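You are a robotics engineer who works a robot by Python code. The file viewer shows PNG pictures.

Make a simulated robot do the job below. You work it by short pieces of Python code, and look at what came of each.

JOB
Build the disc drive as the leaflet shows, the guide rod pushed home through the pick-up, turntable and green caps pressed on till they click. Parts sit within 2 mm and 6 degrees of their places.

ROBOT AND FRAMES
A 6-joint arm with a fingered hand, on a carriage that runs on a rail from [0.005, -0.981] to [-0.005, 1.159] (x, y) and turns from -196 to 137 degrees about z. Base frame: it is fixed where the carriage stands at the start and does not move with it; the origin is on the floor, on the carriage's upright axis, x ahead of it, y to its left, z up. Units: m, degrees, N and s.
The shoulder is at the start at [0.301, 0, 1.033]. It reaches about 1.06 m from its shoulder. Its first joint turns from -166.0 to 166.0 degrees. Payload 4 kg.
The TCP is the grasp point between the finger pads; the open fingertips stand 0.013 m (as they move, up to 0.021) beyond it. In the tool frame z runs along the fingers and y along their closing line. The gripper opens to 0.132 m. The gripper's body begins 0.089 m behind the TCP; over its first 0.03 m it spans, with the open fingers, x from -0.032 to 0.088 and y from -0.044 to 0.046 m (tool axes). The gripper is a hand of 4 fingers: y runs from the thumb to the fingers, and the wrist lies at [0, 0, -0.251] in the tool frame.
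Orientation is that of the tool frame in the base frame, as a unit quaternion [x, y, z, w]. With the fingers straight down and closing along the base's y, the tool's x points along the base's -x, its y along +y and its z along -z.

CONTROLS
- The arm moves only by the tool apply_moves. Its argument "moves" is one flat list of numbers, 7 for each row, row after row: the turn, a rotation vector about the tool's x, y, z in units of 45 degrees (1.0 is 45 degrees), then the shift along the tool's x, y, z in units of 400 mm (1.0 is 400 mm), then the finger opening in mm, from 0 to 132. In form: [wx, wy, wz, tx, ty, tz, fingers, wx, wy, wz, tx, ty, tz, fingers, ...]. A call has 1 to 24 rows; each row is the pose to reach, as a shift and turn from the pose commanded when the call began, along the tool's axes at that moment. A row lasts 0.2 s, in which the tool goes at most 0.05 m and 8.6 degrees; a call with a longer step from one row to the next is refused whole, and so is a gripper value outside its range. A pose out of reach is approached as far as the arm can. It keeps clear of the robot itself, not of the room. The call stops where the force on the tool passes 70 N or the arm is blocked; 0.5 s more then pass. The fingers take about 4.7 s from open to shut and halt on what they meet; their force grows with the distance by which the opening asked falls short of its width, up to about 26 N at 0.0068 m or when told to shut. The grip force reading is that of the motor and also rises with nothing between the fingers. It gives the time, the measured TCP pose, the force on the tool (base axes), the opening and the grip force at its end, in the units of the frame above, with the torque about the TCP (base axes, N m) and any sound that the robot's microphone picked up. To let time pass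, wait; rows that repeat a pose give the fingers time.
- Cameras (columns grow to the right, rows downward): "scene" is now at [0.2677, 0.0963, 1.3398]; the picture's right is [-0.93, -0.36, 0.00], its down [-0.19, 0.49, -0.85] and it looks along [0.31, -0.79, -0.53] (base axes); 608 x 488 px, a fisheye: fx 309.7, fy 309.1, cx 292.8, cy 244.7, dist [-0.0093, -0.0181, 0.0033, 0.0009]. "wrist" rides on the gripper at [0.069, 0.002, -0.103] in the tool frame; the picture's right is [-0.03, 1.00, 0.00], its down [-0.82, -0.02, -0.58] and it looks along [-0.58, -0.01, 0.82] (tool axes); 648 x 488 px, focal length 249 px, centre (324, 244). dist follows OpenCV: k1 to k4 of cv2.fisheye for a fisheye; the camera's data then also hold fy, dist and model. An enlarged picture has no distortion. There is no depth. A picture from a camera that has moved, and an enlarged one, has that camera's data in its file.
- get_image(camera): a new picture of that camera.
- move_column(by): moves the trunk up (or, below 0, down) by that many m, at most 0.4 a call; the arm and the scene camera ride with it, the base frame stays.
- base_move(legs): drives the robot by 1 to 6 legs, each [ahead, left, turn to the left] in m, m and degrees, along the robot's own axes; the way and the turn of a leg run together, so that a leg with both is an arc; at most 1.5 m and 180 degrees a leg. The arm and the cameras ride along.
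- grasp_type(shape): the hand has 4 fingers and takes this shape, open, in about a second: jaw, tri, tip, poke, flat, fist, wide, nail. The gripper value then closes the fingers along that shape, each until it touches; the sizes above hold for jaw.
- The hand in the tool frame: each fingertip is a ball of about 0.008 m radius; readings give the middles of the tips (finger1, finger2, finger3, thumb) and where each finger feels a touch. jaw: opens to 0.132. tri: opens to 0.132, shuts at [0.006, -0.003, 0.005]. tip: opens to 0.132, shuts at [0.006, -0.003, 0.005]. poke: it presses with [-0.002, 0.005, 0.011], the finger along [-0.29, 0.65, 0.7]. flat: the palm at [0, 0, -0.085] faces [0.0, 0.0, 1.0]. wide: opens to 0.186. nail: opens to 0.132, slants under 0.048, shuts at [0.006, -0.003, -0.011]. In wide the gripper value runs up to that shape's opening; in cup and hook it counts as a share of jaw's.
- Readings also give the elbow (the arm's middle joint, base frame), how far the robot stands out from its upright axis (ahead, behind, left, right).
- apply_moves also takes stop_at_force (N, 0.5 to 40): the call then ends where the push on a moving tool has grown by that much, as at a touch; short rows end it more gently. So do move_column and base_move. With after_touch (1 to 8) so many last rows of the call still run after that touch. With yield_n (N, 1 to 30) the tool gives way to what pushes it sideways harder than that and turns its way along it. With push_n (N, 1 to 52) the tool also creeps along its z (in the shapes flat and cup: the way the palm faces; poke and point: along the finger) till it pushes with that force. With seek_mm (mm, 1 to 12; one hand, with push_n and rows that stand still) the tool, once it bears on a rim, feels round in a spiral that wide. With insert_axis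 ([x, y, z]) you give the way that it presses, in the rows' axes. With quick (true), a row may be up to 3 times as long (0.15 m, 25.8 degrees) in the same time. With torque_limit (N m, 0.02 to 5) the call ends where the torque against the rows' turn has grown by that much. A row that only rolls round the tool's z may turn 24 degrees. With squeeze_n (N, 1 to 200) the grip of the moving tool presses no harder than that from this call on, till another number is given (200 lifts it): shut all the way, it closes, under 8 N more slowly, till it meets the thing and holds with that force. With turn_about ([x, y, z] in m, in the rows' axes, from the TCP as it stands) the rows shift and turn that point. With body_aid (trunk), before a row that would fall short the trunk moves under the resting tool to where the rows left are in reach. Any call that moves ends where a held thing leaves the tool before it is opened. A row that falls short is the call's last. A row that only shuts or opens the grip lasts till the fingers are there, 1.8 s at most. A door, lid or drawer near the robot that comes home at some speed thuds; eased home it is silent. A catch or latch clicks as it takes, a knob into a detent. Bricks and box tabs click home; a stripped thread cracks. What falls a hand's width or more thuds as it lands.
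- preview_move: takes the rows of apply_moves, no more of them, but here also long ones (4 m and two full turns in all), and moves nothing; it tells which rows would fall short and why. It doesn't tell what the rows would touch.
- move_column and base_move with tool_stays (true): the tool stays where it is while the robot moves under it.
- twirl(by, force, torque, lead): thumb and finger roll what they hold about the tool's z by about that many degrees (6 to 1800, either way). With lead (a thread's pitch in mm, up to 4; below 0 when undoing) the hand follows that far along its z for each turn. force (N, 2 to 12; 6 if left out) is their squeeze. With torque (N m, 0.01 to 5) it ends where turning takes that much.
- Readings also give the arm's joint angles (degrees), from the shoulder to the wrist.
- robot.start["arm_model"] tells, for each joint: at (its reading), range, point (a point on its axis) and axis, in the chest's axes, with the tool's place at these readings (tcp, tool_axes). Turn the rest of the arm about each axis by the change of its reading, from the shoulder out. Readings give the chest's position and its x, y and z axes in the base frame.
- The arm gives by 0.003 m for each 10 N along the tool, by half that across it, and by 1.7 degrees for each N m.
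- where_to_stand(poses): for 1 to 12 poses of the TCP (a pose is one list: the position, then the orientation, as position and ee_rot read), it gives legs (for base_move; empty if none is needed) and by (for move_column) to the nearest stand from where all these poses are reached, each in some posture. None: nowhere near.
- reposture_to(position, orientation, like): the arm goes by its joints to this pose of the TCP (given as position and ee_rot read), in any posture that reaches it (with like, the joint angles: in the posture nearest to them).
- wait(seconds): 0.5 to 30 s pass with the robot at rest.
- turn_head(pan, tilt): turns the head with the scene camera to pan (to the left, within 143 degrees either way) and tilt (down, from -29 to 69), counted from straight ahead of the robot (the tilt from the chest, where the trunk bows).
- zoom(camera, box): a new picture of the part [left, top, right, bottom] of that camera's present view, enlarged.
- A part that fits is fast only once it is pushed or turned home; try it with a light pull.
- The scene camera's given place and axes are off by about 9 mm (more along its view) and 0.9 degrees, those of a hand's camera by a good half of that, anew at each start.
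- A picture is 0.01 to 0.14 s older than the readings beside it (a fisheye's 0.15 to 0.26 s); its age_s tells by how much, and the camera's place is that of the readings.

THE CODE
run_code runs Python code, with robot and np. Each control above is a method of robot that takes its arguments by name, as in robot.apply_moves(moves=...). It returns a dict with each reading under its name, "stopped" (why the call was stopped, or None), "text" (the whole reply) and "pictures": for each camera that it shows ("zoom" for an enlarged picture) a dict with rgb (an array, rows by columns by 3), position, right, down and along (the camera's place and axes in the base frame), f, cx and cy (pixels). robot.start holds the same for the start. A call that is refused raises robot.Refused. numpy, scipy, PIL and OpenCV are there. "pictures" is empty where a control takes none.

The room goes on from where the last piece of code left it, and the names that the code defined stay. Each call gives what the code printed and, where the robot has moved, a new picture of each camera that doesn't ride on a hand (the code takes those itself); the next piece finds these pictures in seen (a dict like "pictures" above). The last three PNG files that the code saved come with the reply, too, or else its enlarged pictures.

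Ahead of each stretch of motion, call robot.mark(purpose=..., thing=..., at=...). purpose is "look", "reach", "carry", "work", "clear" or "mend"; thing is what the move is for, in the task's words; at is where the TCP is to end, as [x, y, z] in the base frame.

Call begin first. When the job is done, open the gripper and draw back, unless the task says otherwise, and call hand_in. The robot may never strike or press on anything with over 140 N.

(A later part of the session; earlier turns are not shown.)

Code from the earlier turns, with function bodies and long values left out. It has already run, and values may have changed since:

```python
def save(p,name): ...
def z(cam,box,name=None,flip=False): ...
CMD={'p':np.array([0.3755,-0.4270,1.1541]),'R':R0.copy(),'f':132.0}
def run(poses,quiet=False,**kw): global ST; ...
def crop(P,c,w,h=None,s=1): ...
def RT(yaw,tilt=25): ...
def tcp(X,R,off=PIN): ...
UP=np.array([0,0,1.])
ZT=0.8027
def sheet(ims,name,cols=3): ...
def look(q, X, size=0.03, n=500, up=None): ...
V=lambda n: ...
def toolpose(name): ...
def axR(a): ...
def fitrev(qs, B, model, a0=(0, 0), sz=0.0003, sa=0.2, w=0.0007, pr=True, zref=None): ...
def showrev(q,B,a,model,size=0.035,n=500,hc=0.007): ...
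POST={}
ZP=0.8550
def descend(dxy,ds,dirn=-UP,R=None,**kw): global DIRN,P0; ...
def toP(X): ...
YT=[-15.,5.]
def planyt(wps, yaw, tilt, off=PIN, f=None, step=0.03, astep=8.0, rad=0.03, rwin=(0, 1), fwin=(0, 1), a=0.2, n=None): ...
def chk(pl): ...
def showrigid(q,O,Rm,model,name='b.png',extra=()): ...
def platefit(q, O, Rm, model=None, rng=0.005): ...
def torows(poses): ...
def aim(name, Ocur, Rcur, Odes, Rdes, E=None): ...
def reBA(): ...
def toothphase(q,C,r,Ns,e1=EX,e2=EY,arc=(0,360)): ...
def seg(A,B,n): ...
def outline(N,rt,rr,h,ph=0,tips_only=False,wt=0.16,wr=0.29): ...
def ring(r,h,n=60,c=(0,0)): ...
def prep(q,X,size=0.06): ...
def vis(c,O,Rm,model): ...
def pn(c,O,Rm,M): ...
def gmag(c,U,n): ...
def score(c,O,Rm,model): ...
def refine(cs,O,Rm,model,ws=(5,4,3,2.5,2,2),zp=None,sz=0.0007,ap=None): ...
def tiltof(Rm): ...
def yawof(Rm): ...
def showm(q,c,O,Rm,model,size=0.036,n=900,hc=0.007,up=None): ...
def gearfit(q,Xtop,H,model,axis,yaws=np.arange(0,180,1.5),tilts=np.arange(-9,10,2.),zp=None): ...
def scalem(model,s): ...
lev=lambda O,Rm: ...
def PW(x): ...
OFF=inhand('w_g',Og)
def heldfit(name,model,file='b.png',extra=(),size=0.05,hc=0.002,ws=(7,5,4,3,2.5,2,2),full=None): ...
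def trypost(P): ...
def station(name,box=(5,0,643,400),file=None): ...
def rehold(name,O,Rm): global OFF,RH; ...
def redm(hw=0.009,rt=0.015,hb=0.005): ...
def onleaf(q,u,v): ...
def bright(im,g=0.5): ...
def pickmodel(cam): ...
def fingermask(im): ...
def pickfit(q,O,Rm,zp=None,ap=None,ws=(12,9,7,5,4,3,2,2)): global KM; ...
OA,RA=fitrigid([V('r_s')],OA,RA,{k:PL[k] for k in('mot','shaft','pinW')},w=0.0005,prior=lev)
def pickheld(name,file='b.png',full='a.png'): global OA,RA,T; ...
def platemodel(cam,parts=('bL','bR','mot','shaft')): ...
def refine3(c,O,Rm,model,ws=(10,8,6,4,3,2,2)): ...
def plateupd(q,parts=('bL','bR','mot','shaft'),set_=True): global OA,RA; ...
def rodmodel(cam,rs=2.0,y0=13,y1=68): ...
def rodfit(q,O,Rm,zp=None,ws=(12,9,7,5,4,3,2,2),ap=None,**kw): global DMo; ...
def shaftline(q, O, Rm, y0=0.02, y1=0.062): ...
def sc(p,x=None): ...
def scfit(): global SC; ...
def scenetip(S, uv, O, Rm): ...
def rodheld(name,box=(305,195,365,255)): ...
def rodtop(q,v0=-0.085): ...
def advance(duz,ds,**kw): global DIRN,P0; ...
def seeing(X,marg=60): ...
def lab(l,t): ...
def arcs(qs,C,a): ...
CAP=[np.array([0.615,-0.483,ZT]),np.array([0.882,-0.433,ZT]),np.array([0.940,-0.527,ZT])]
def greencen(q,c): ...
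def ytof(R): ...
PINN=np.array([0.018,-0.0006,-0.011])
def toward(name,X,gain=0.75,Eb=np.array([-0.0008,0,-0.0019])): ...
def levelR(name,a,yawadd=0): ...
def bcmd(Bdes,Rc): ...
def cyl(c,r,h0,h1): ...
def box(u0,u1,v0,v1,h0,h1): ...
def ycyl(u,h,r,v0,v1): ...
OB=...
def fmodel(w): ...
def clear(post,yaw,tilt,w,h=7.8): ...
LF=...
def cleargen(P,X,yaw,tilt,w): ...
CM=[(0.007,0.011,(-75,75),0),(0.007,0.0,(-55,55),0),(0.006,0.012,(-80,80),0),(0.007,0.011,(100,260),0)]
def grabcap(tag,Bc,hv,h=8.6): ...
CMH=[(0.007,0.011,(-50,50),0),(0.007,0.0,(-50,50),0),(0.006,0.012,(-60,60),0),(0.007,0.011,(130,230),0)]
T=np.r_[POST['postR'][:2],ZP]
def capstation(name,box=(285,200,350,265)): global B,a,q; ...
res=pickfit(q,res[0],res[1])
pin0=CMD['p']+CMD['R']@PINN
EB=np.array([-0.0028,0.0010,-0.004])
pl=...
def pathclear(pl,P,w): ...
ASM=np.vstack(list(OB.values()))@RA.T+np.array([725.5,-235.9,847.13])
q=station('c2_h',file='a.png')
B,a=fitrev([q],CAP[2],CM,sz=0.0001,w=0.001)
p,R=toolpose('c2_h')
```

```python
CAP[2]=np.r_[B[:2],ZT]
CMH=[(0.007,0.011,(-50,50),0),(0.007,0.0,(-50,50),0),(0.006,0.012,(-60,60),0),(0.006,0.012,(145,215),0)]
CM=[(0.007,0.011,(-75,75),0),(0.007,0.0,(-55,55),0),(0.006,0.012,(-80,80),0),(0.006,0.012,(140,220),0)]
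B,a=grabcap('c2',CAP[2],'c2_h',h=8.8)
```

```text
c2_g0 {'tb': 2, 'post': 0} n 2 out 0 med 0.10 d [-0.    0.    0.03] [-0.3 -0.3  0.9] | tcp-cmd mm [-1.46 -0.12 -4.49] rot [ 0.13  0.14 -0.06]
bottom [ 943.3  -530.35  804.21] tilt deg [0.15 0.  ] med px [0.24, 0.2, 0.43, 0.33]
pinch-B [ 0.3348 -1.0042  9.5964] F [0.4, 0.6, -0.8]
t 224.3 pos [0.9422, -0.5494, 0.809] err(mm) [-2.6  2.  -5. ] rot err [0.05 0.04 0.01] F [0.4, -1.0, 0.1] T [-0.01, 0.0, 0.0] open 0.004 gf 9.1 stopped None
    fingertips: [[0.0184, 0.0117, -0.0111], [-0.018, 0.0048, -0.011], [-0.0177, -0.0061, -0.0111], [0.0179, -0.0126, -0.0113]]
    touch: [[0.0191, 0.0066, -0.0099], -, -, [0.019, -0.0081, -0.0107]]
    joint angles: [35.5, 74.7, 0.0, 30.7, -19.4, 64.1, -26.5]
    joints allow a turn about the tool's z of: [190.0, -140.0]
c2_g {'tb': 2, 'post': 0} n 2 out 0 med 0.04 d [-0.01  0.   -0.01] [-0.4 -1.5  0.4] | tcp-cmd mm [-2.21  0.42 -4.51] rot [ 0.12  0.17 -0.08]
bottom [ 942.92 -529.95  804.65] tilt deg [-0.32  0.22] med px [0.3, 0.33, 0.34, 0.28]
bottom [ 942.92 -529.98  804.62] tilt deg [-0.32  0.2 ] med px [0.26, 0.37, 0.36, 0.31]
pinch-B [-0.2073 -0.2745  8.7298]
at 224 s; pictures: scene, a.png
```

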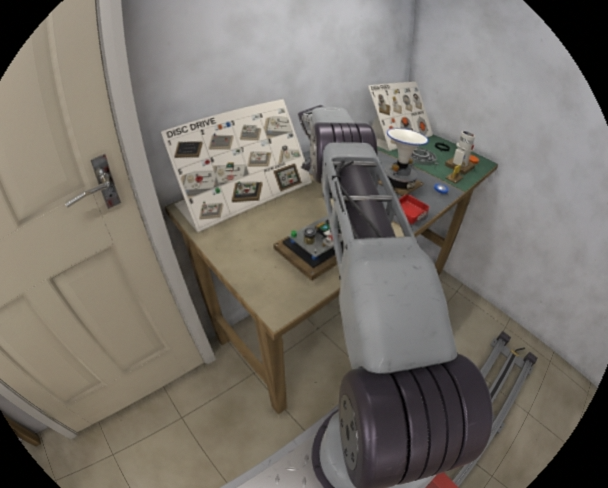

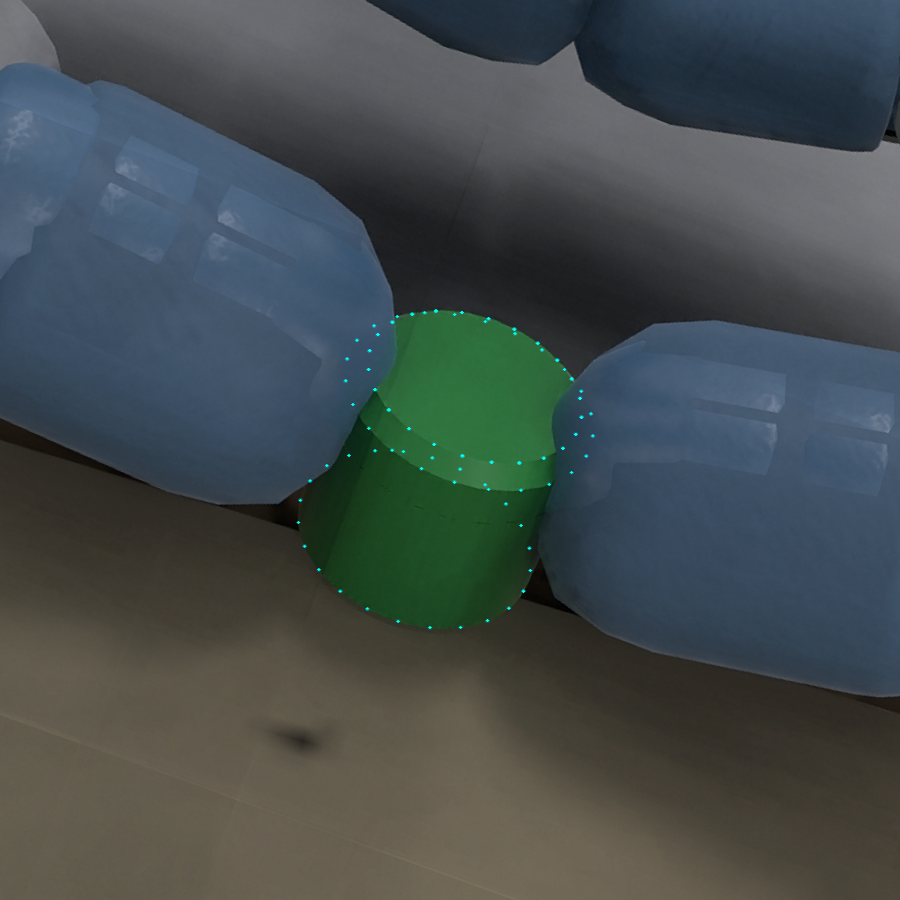

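```python
T=np.r_[POST['postNL'][:2],ZP];POSTVIS=[]
E0=np.array([-0.0024,0.0010,-0.0038])
b0=CMD['p']+CMD['R']@OFF
pl=planyt([b0+UP*0.085+np.array([-0.012,0,0]),T-E0+UP*0.052+np.array([-0.004,-0.004,0]),T-E0+UP*0.0045],-220,21,off=OFF,rwin=(0.17,0.93),rad=0.04,a=0.12,n=24)
chk(pl)
caps=np.vstack([cyl((39,0),7,0,12),cyl((-11.5,-111),7,0,12)])+np.array([725.5,-235.9,847.13])
print(pathclear([(p+E0,R,f) for p,R,f in pl],LF,12.5));print(pathclear([(p+E0,R,f) for p,R,f in pl],np.vstack([ASM,caps]),12.5))
print([round(np.linalg.norm(ASM-(p+E0+R@OFF)*1e3,axis=1).min()) for p,R,f in pl])
```

```text
rows 24 max step mm 30.098313459820485 deg 7.974481658692211
q end [ 32.7  31.9  -0.  109.6   3.1  59.4  95.3   0. ] max dq [0.7 4.8 0.  8.6 3.  2.3 9.7 0. ] min [ 31.4  29.1  -0.   28.7 -22.6  59.4 -27.8   0. ] max [ 35.8  75.2  -0.  109.6   3.1  70.7  95.3   0. ]
every row is in reach
fingertips at the last pose, as now bent (base frame): [[0.679, -0.244, 0.867], [0.658, -0.217, 0.88], [0.665, -0.209, 0.88], [0.695, -0.226, 0.867]]
[14, 16, 19, 24, 34, 49, 64, 80, 97, 116, 136, 156, 177, 199, 221, 243, 267, 292, 315, 322, 314, 308, 305, 304]
[201, 201, 200, 199, 198, 188, 165, 139, 116, 97, 84, 70, 58, 50, 44, 41, 31, 26, 28, 26, 18, 14, 14, 14]
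[266, 265, 262, 259, 256, 244, 221, 194, 168, 142, 117, 93, 71, 53, 44, 40, 40, 31, 31, 31, 28, 27, 28, 27]
at 224 s; pictures: scene
```

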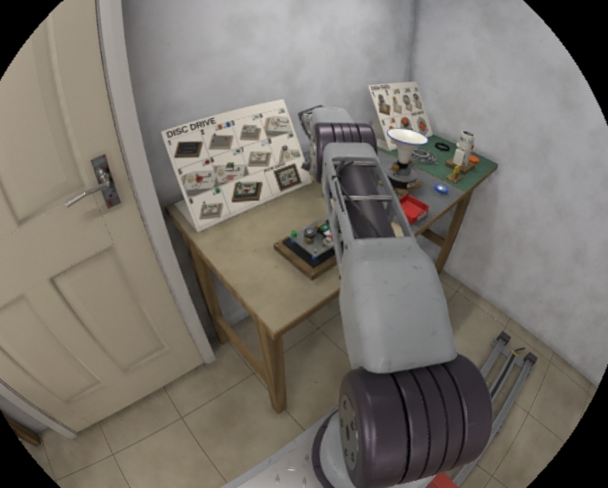

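```python
robot.mark(purpose='carry',thing='green cap',at=bcmd(T-UP*0.008,RT(-220,21)).tolist())
r=run(pl);YT[:]=[-220,21];l=capstation('c2_p',(280,200,350,270))
```

```text
t 229.5 pos [0.6723, -0.2216, 0.8633] err(mm) [-0.4  2.2 -4.9] rot err [-0.11  0.13  0.06] F [-0.5, 0.3, -0.2] T [0.0, 0.0, 0.02] open 0.0037 gf 9.0 stopped None
    fingertips: [[0.0184, 0.0117, -0.0111], [-0.018, 0.0048, -0.011], [-0.0177, -0.0061, -0.0111], [0.0179, -0.0126, -0.0113]]
    touch: [[0.0186, 0.0073, -0.0103], -, -, [0.0187, -0.0068, -0.0101]]
    joint angles: [32.4, 32.0, 0.0, 110.2, 3.0, 58.8, 95.5]
    joints allow a turn about the tool's z of: [70.0, -260.0]
c2_p {'tb': 9, 'post': 0} n 9 out 0 med 0.37 d [-0.08 -0.05 -0.  ] [ 0.6  0.9 -0.7] | tcp-cmd mm [-2.23  1.52 -3.88] rot [-0.04  0.19  0.08]
bottom [ 686.92 -235.45  859.27] tilt deg [0.18 0.39] med px [0.32, 0.14, 0.3, 0.15]
to target [0.28 0.53 4.27] pred [0.17 0.54 4.38]
at 229 s; pictures: scene, a.png, b.png, c.png
```

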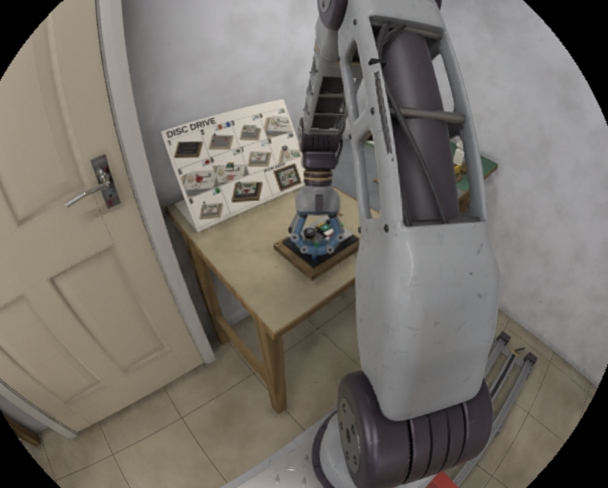

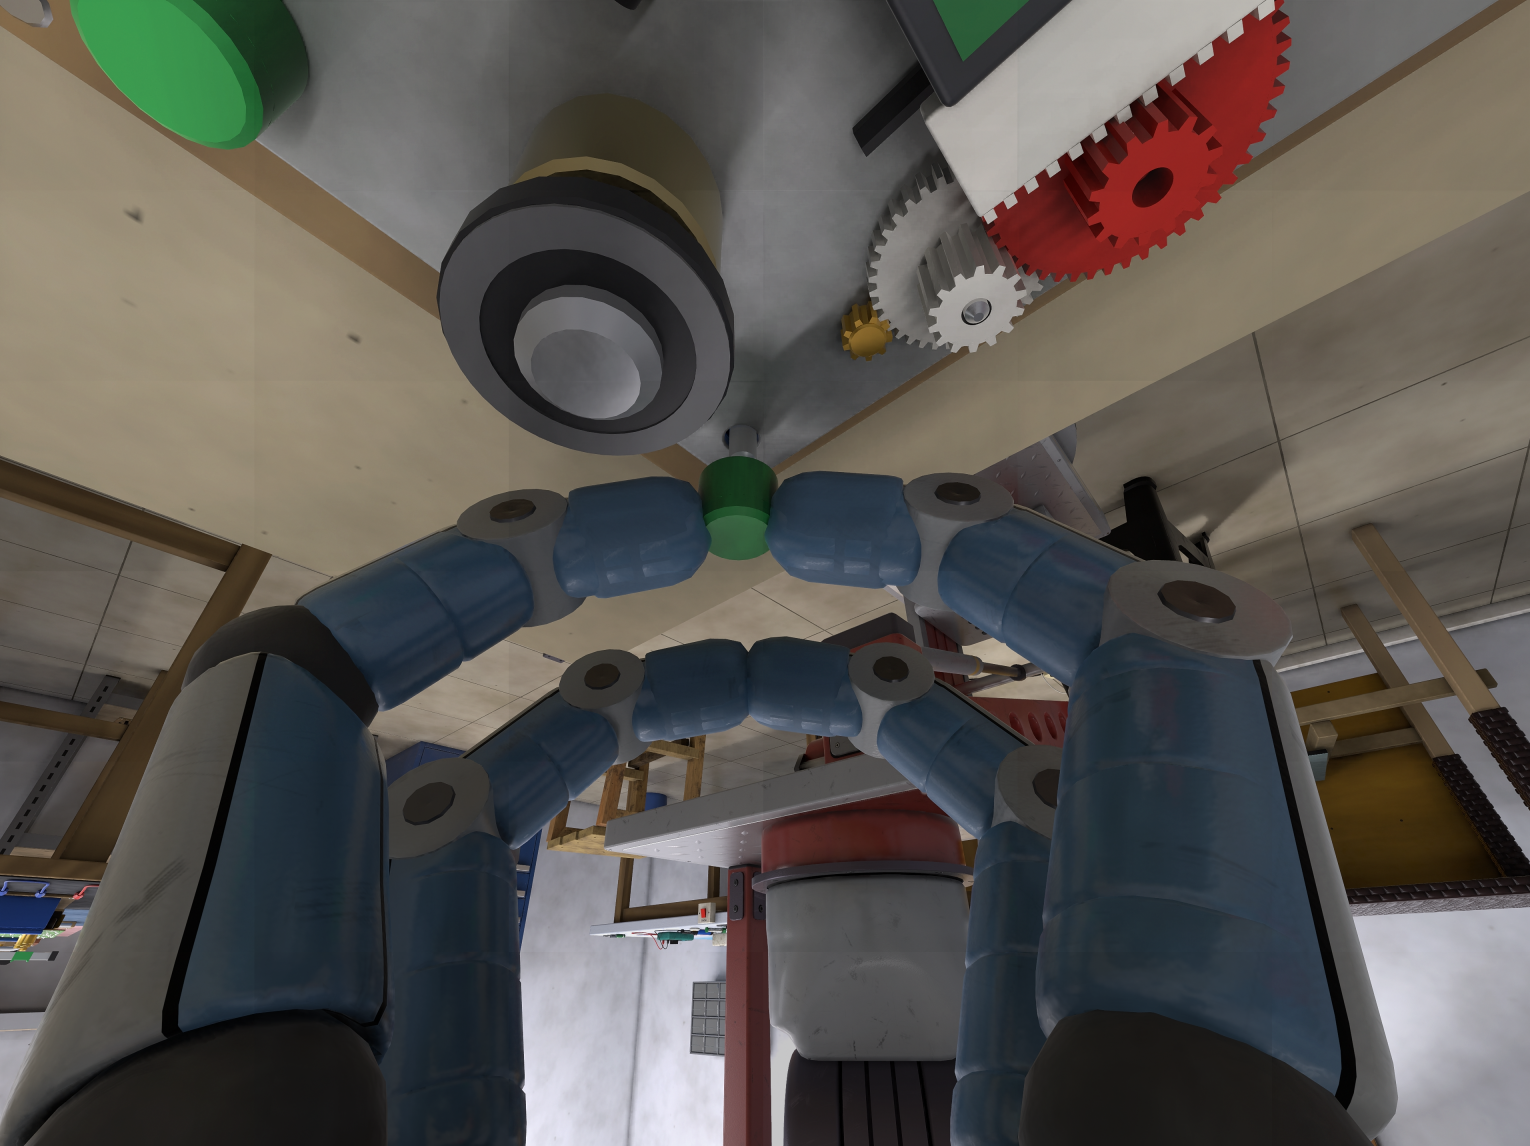

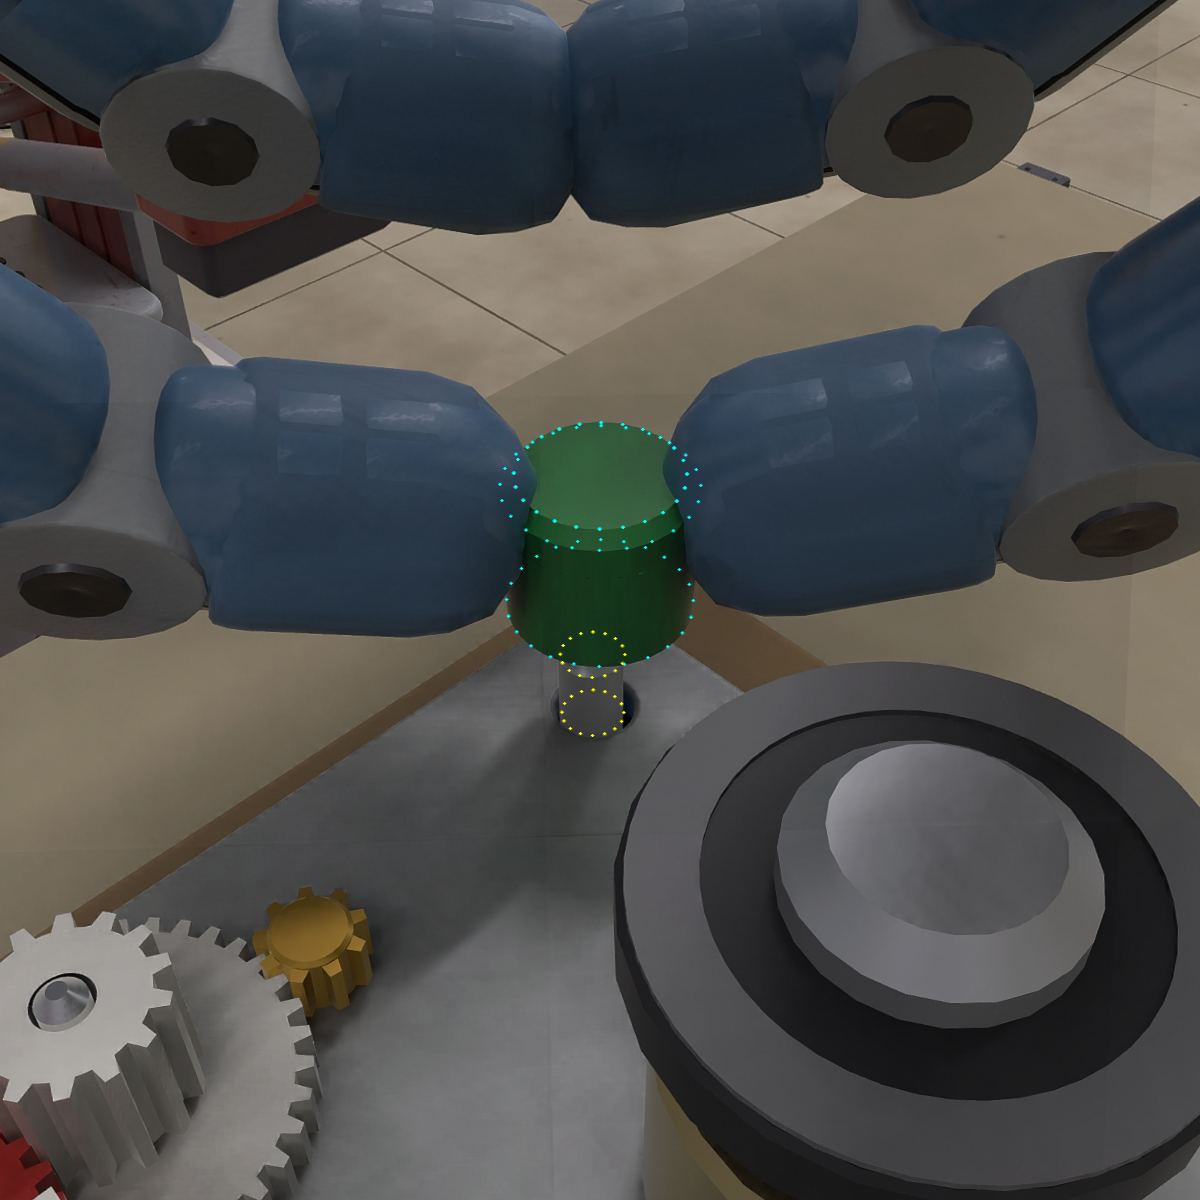

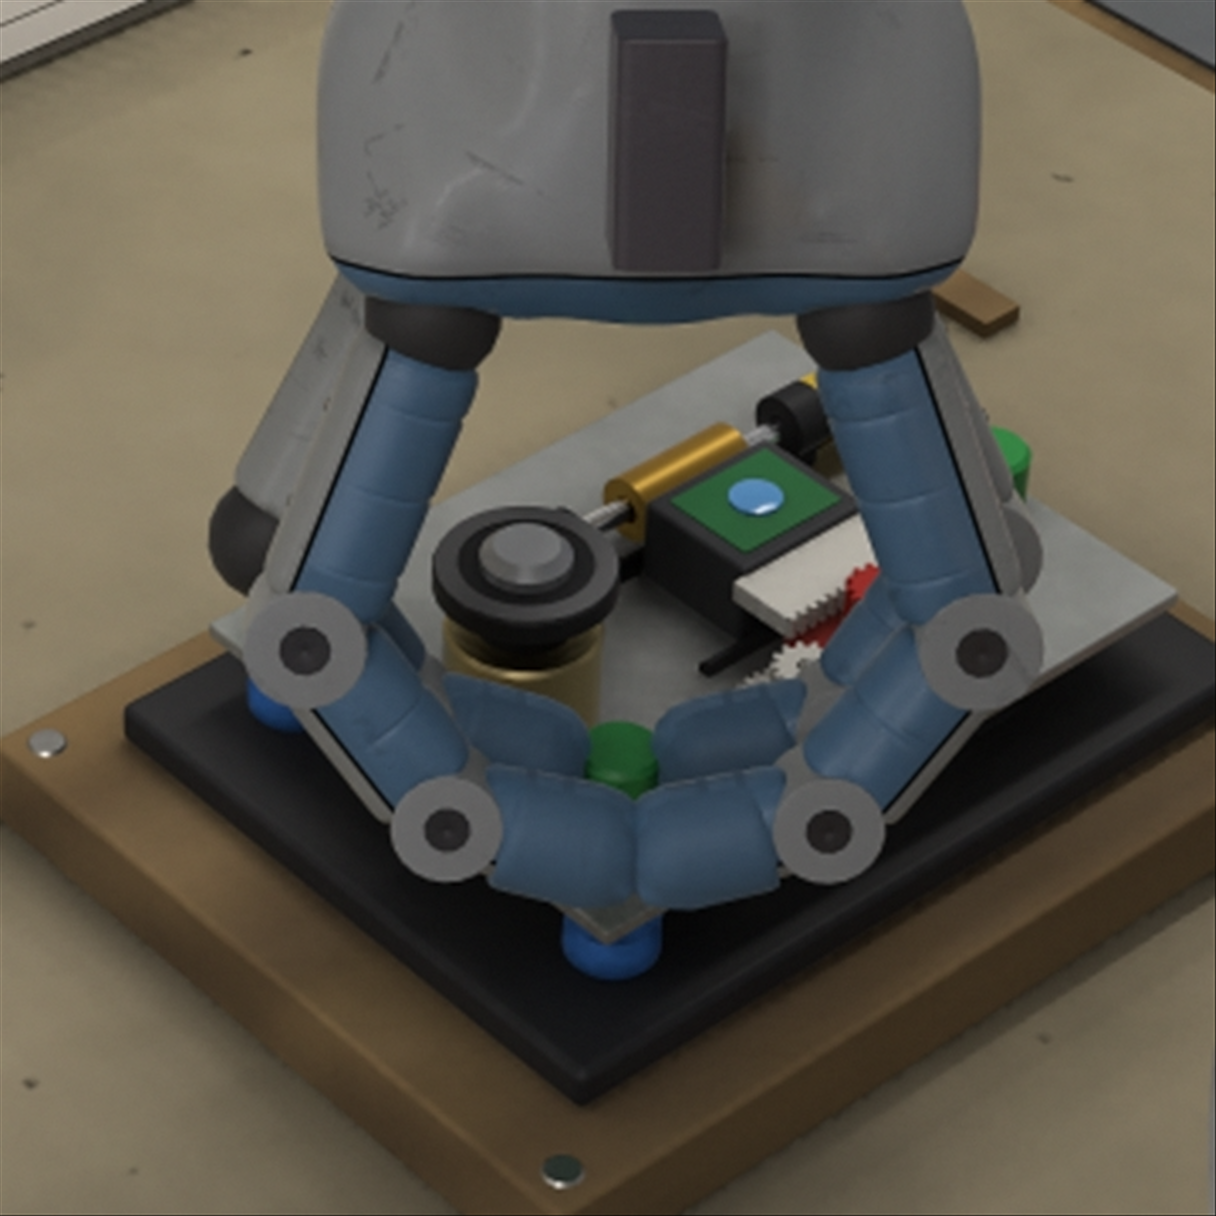

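```python
rehold('c2_p',B,axR(a));E0=np.array([-0.0022,0.0013,-0.0038])
robot.mark(purpose='work',thing='green cap',at=(CMD['p']-UP*0.0122).tolist())
r=descend((T-B)[:2]*800,[1.3,2,2,2,2,1.7,1.4,1.2,1.2,1,1,1,0.9,0.8,0.8],stop_at_force=11,squeeze_n=14)
l=capstation('c2_s',(280,200,350,270))
```

```text
t 232.3 pos [0.6717, -0.2227, 0.8525] err(mm) [0. 0. 0.] rot err [-0.37 -0.28  0.09] F [-0.5, 0.7, 3.0] T [-0.05, -0.09, 0.02] open 0.0025 gf 14.5 stopped stopped in row 12: the force on the tool changed by as much as was asked; the commanded pose now lies on the row's line, as far along as the tool got
    fingertips: [[0.0184, 0.0117, -0.0111], [-0.018, 0.0048, -0.011], [-0.0177, -0.0061, -0.0111], [0.0179, -0.0126, -0.0113]]
    touch: [[0.0187, 0.0074, -0.0079], -, -, [0.0191, -0.0064, -0.0092]]
    joint angles: [32.5, 33.0, 0.0, 110.7, 3.0, 56.8, 95.3]
    joints allow a turn about the tool's z of: [70.0, -260.0]
    heard: snap
    stopped in row 12: the force on the tool changed by as much as was asked; the commanded pose now lies on the row's line, as far along as the tool got
c2_s {'tb': 8, 'post': 0} n 7 out 0 med 0.32 d [-0.04  0.05  0.07] [ 0.8 -1.   1.1] | tcp-cmd mm [-2.13  1.1  -4.11] rot [-0.33 -0.25  0.16]
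bottom [ 686.82 -236.33  847.75] tilt deg [-0.32 -0.01] med px [0.3, 0.29, 0.33, 0.26]
to target [ 0.17 -0.34 -7.25] pred [ 0.21 -0.31 -7.68]
at 232 s; pictures: scene, a.png, b.png, c.png
```

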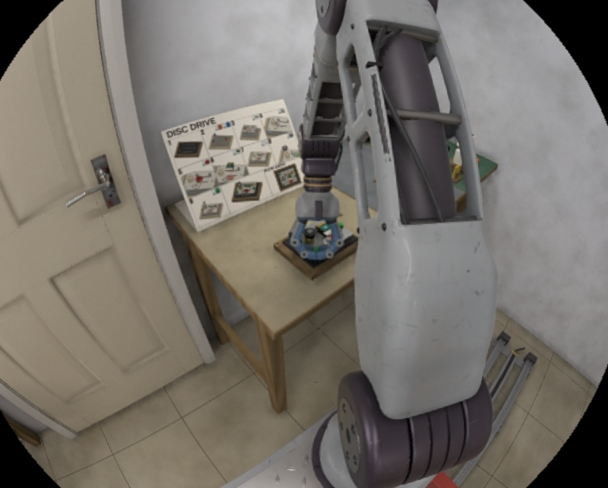

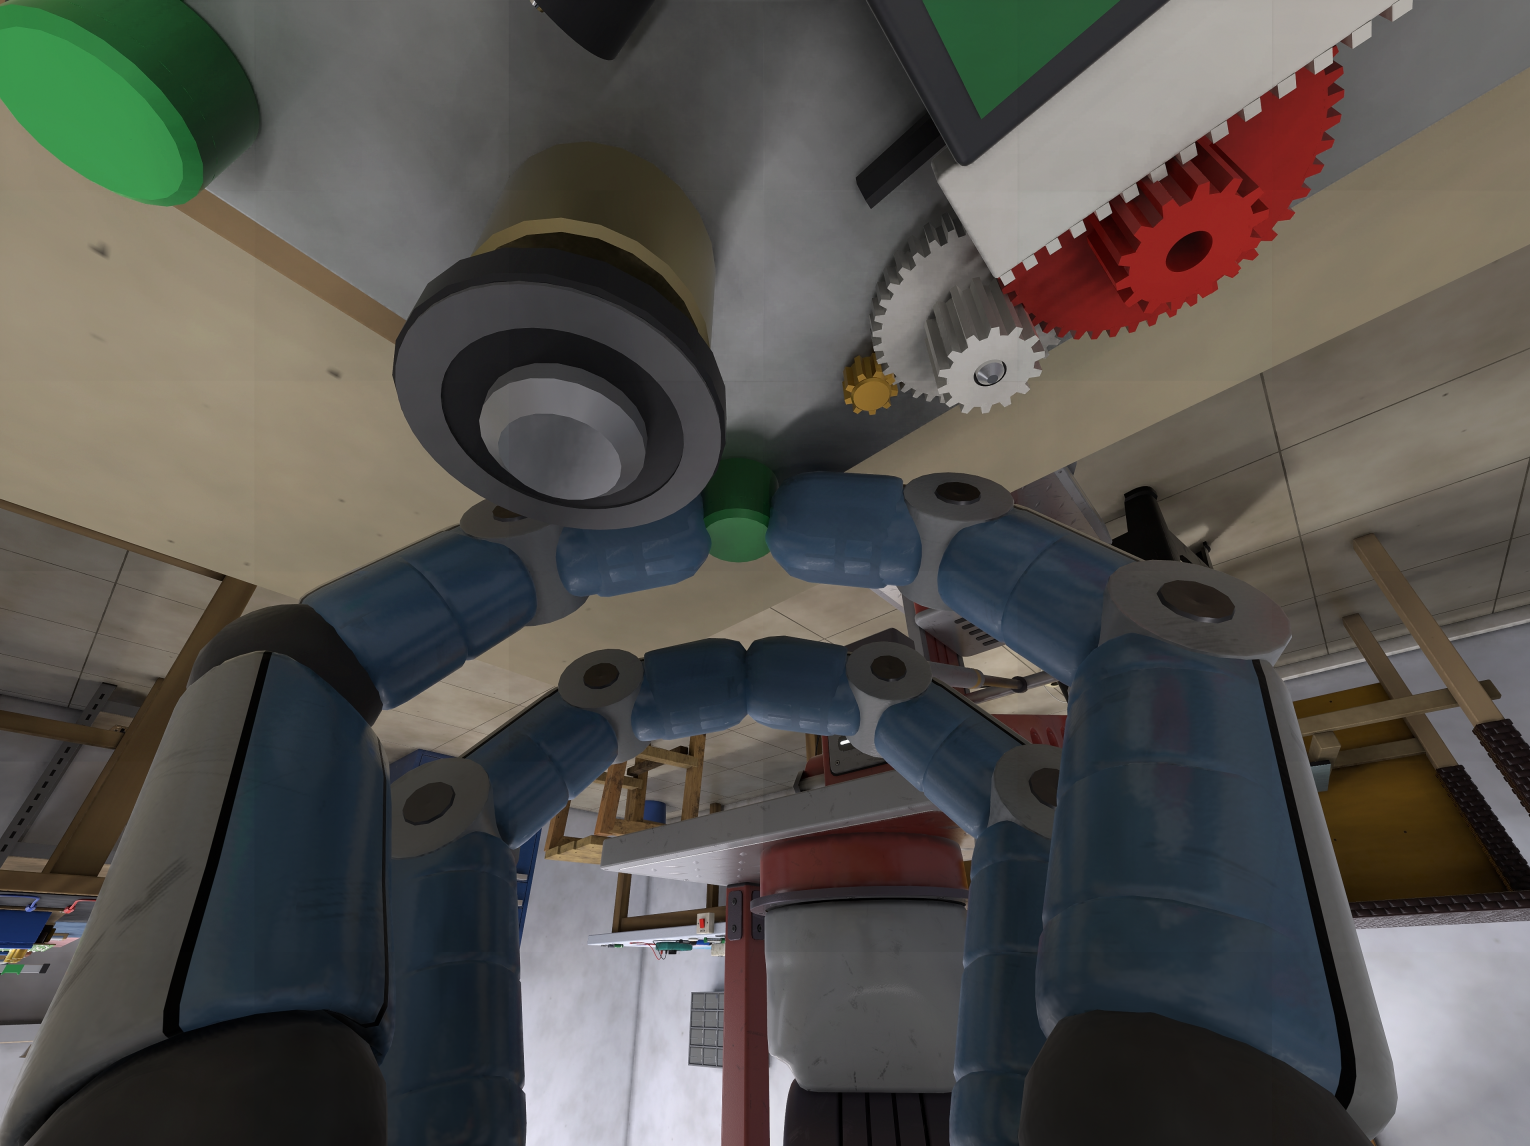

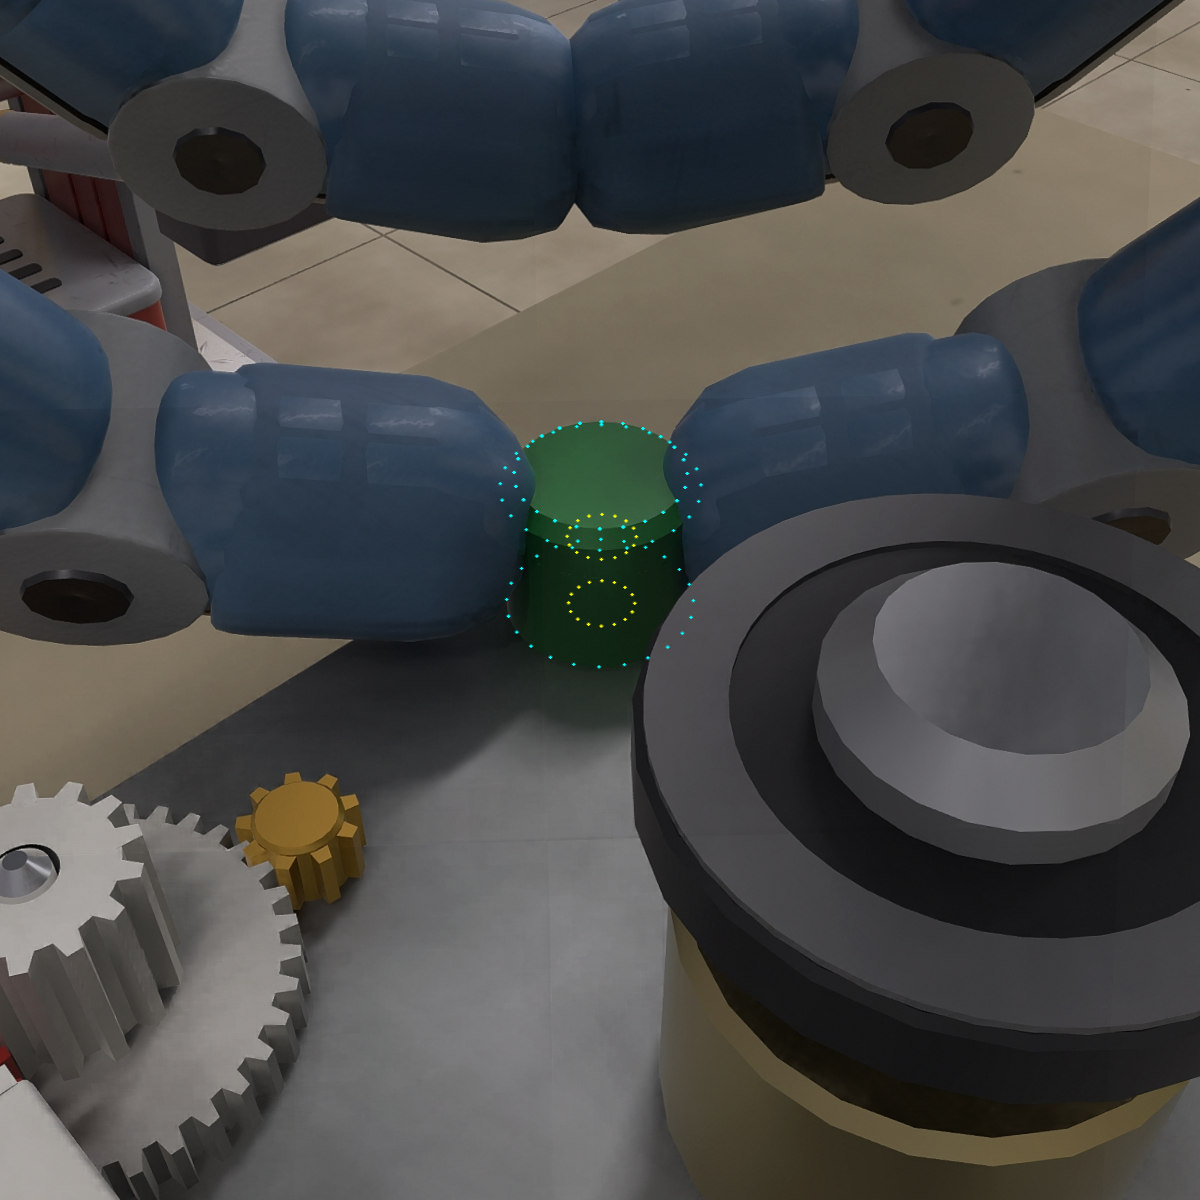

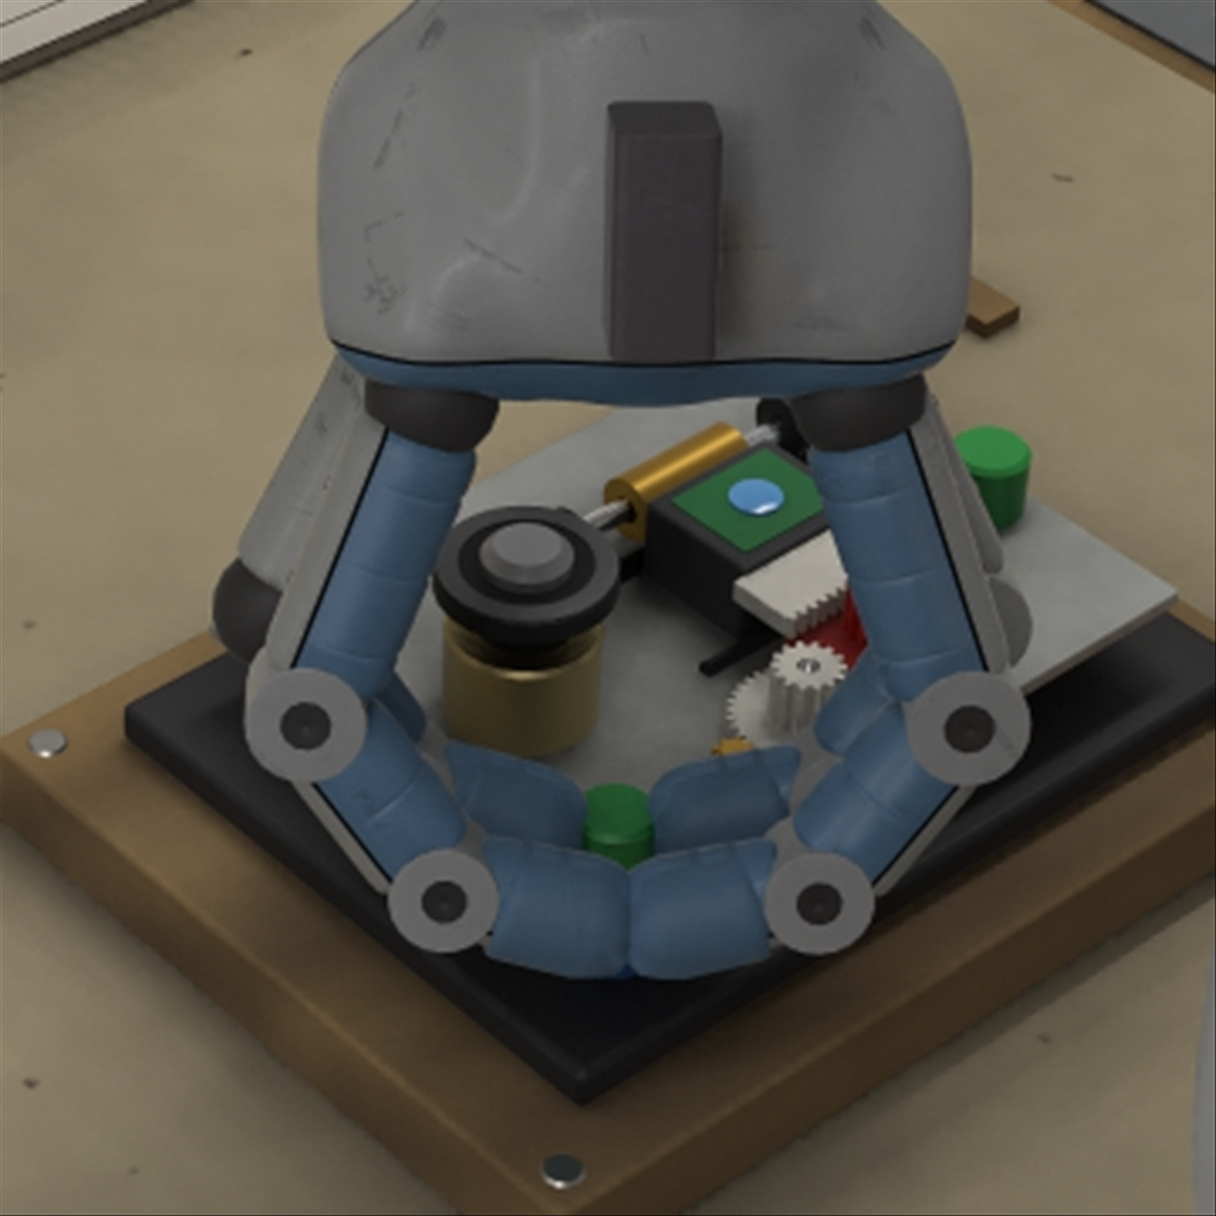

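```python
robot.mark(purpose='work',thing='green cap',at=(CMD['p']+UP*0.001).tolist())
r=descend([0,0],[-1.1,-1.1,-1.0,0,0])
q=station('c2_u');B,a=fitrev([q],B,CMH,a0=a,sz=0.0005,w=0.0008);print((B-T)*1e3)
save(look(q,B,0.09,700,UP),'a.png')
```

```text
t 233.4 pos [0.6722, -0.2225, 0.8523] err(mm) [-0.3  1.7 -6.9] rot err [-0.17 -0.11  0.19] F [1.9, 1.4, -1.7] T [0.01, 0.0, 0.01] open 0.0026 gf 14.1 stopped None
    mean force: [2.7, 1.27, -1.32]
    fingertips: [[0.0184, 0.0117, -0.0111], [-0.018, 0.0048, -0.011], [-0.0177, -0.0061, -0.0111], [0.0186, -0.0135, -0.01]]
    touch: [[0.0184, 0.0055, -0.0086], -, -, [0.0193, -0.0078, -0.0087]]
    joint angles: [32.6, 32.9, 0.0, 110.7, 3.0, 57.1, 95.2]
    joints allow a turn about the tool's z of: [70.0, -260.0]
c2_u {'tb': 8, 'post': 0} n 8 out 0 med 0.21 d [-0.01  0.    0.03] [-0.3  0.3  0.3] | tcp-cmd mm [-2.67  0.77 -5.84] rot [-0.21 -0.12  0.23]
bottom [ 687.05 -236.44  847.99] tilt deg [-0.17 -0.53] med px [0.26, 0.49, 0.26, 0.21]
[ 0.4103 -0.4538 -7.0069]
at 233 s; pictures: scene, a.png
```

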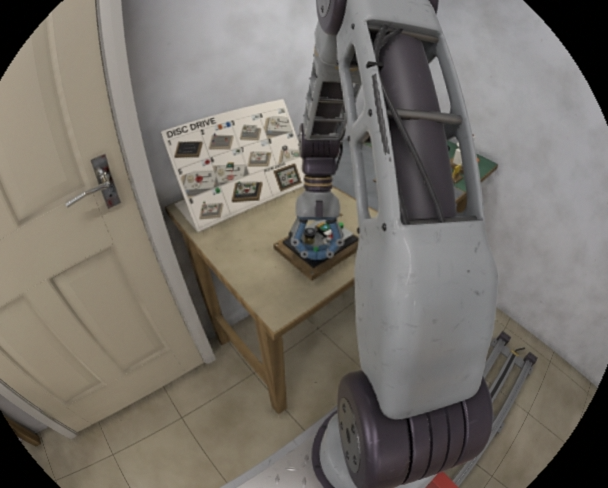

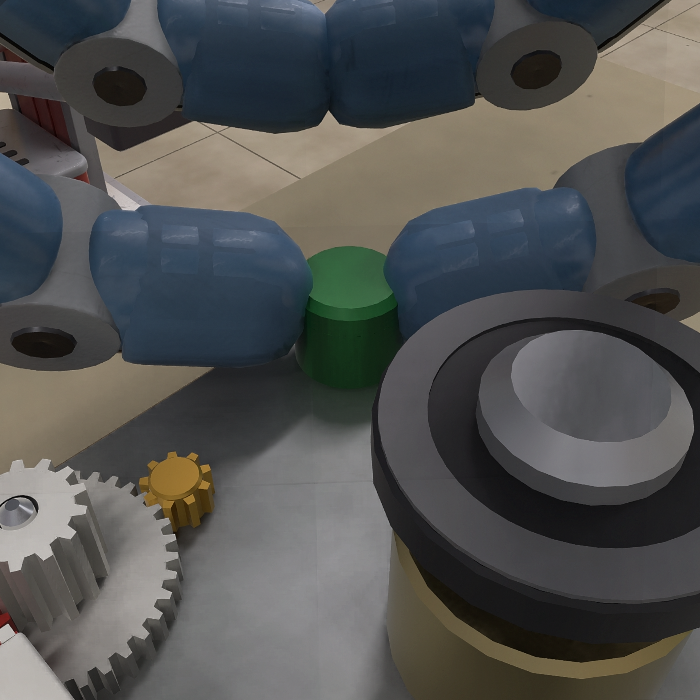

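```python
r=descend([0.5,0.25],[-0.8,0,0])
q=station('c2_u2');B,a=fitrev([q],B,CMH,a0=a,sz=0.0005,w=0.0008);print((B-T)*1e3)
sheet([look(V(n),T-UP*0.002,0.03,600,UP)['rgb'] for n in ('c2_s','c2_u2')],'a.png',2)
```

```text
t 234.1 pos [0.6725, -0.2224, 0.8526] err(mm) [-0.5  1.5 -7.4] rot err [-0.18 -0.08  0.05] F [1.5, -0.9, -2.9] T [0.06, 0.03, 0.02] open 0.0025 gf 14.1 stopped None
    mean force: [1.48, 0.56, -2.48]
    fingertips: [[0.0184, 0.0117, -0.0111], [-0.018, 0.0048, -0.011], [-0.0177, -0.0061, -0.0111], [0.0181, -0.0118, -0.0105]]
    touch: [[0.0188, 0.0054, -0.0079], -, -, [0.0191, -0.0063, -0.0091]]
    joint angles: [32.5, 33.0, 0.0, 110.6, 2.9, 57.2, 95.3]
    joints allow a turn about the tool's z of: [70.0, -260.0]
c2_u2 {'tb': 8, 'post': 0} n 8 out 0 med 0.25 d [-0.02  0.    0.02] [-0.3  0.3  0.4] | tcp-cmd mm [-2.91  0.62 -6.29] rot [-0.22 -0.04  0.17]
bottom [ 686.9  -236.41  847.96] tilt deg [-0.29 -0.23] med px [0.3, 0.64, 0.3, 0.05]
[ 0.2612 -0.4308 -7.0373]
at 234 s; pictures: scene, a.png
```

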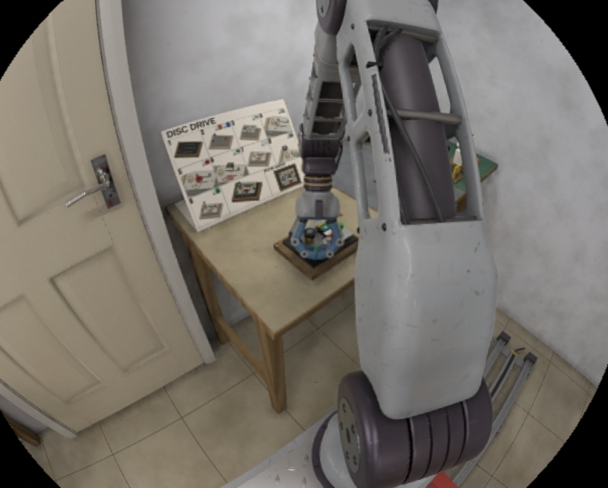

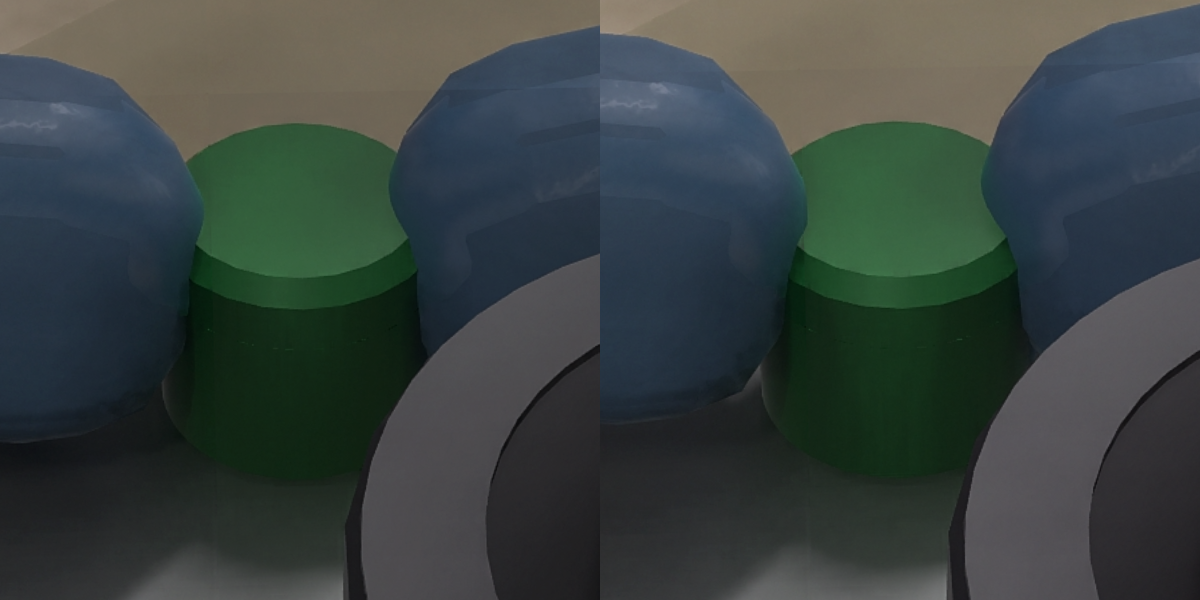

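```python
pin0=CMD['p']+CMD['R']@PINN
end=pin0+UP*0.15+np.array([0.766,-0.643,0])*0.06
robot.mark(purpose='clear',thing='green cap',at=tcp(end,RT(-220,0),PINN).tolist())
r=run([(CMD['p']-UP*0.001,CMD['R'],22)],quiet=True,squeeze_n=9)
pl=planyt([pin0+UP*0.075,end],-220,0,off=PINN,f=80,rwin=(0.3,1),fwin=(0.15,1),rad=0.04,step=0.02);chk(pl)
print(pathclear([(p+E0,R,f) for p,R,f in pl],np.vstack([ASM,caps]),22))
r=run(pl);YT[:]=[-220,0]
q=station('end',file='a.png')
save(crop(z('scene',[272,200,368,285]),(304,304),608,608,2),'c.png')
```

```text
rows 12 max step mm 18.722729944067236 deg 3.125000000000006
q end [ 32.3  16.8   0.  106.7   0.   56.6  97.7   0. ] max dq [0.1 2.4 0.  0.8 0.5 2.2 0.4 0. ] min [ 32.3  16.8   0.  106.    0.   56.6  95.3   0. ] max [ 32.7  32.5   0.  109.7   3.1  64.6  97.7   0. ]
every row is in reach
fingertips at the last pose, as now bent (base frame): [[0.72, -0.289, 1.008], [0.693, -0.265, 1.008], [0.718, -0.236, 1.008], [0.746, -0.259, 1.007]]
[11, 15, 17, 29, 44, 57, 71, 86, 100, 113, 121, 123]
t 238.5 pos [0.7189, -0.2623, 0.9981] err(mm) [-2.1  2.  -4.7] rot err [0.25 0.03 0.12] F [-0.4, 0.5, -0.2] T [-0.05, 0.02, -0.03] open 0.0941 gf 0.0 stopped None
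    fingertips: [[0.0171, 0.0451, 0.004], [-0.0178, 0.0447, 0.0044], [-0.0183, -0.0451, 0.0042], [0.0182, -0.045, 0.0039]]
    joint angles: [32.2, 16.7, 0.0, 107.6, 0.3, 56.0, 97.5]
    joints allow a turn about the tool's z of: [70.0, -270.0]
end {'tb': 22, 'post': 0} n 22 out 0 med 0.41 d [-0.08  0.02  0.02] [-0.   0.3  0.1] | tcp-cmd mm [-2.37  1.28 -4.5 ] rot [0.34 0.06 0.17]
at 239 s; pictures: scene, a.png, c.png
```

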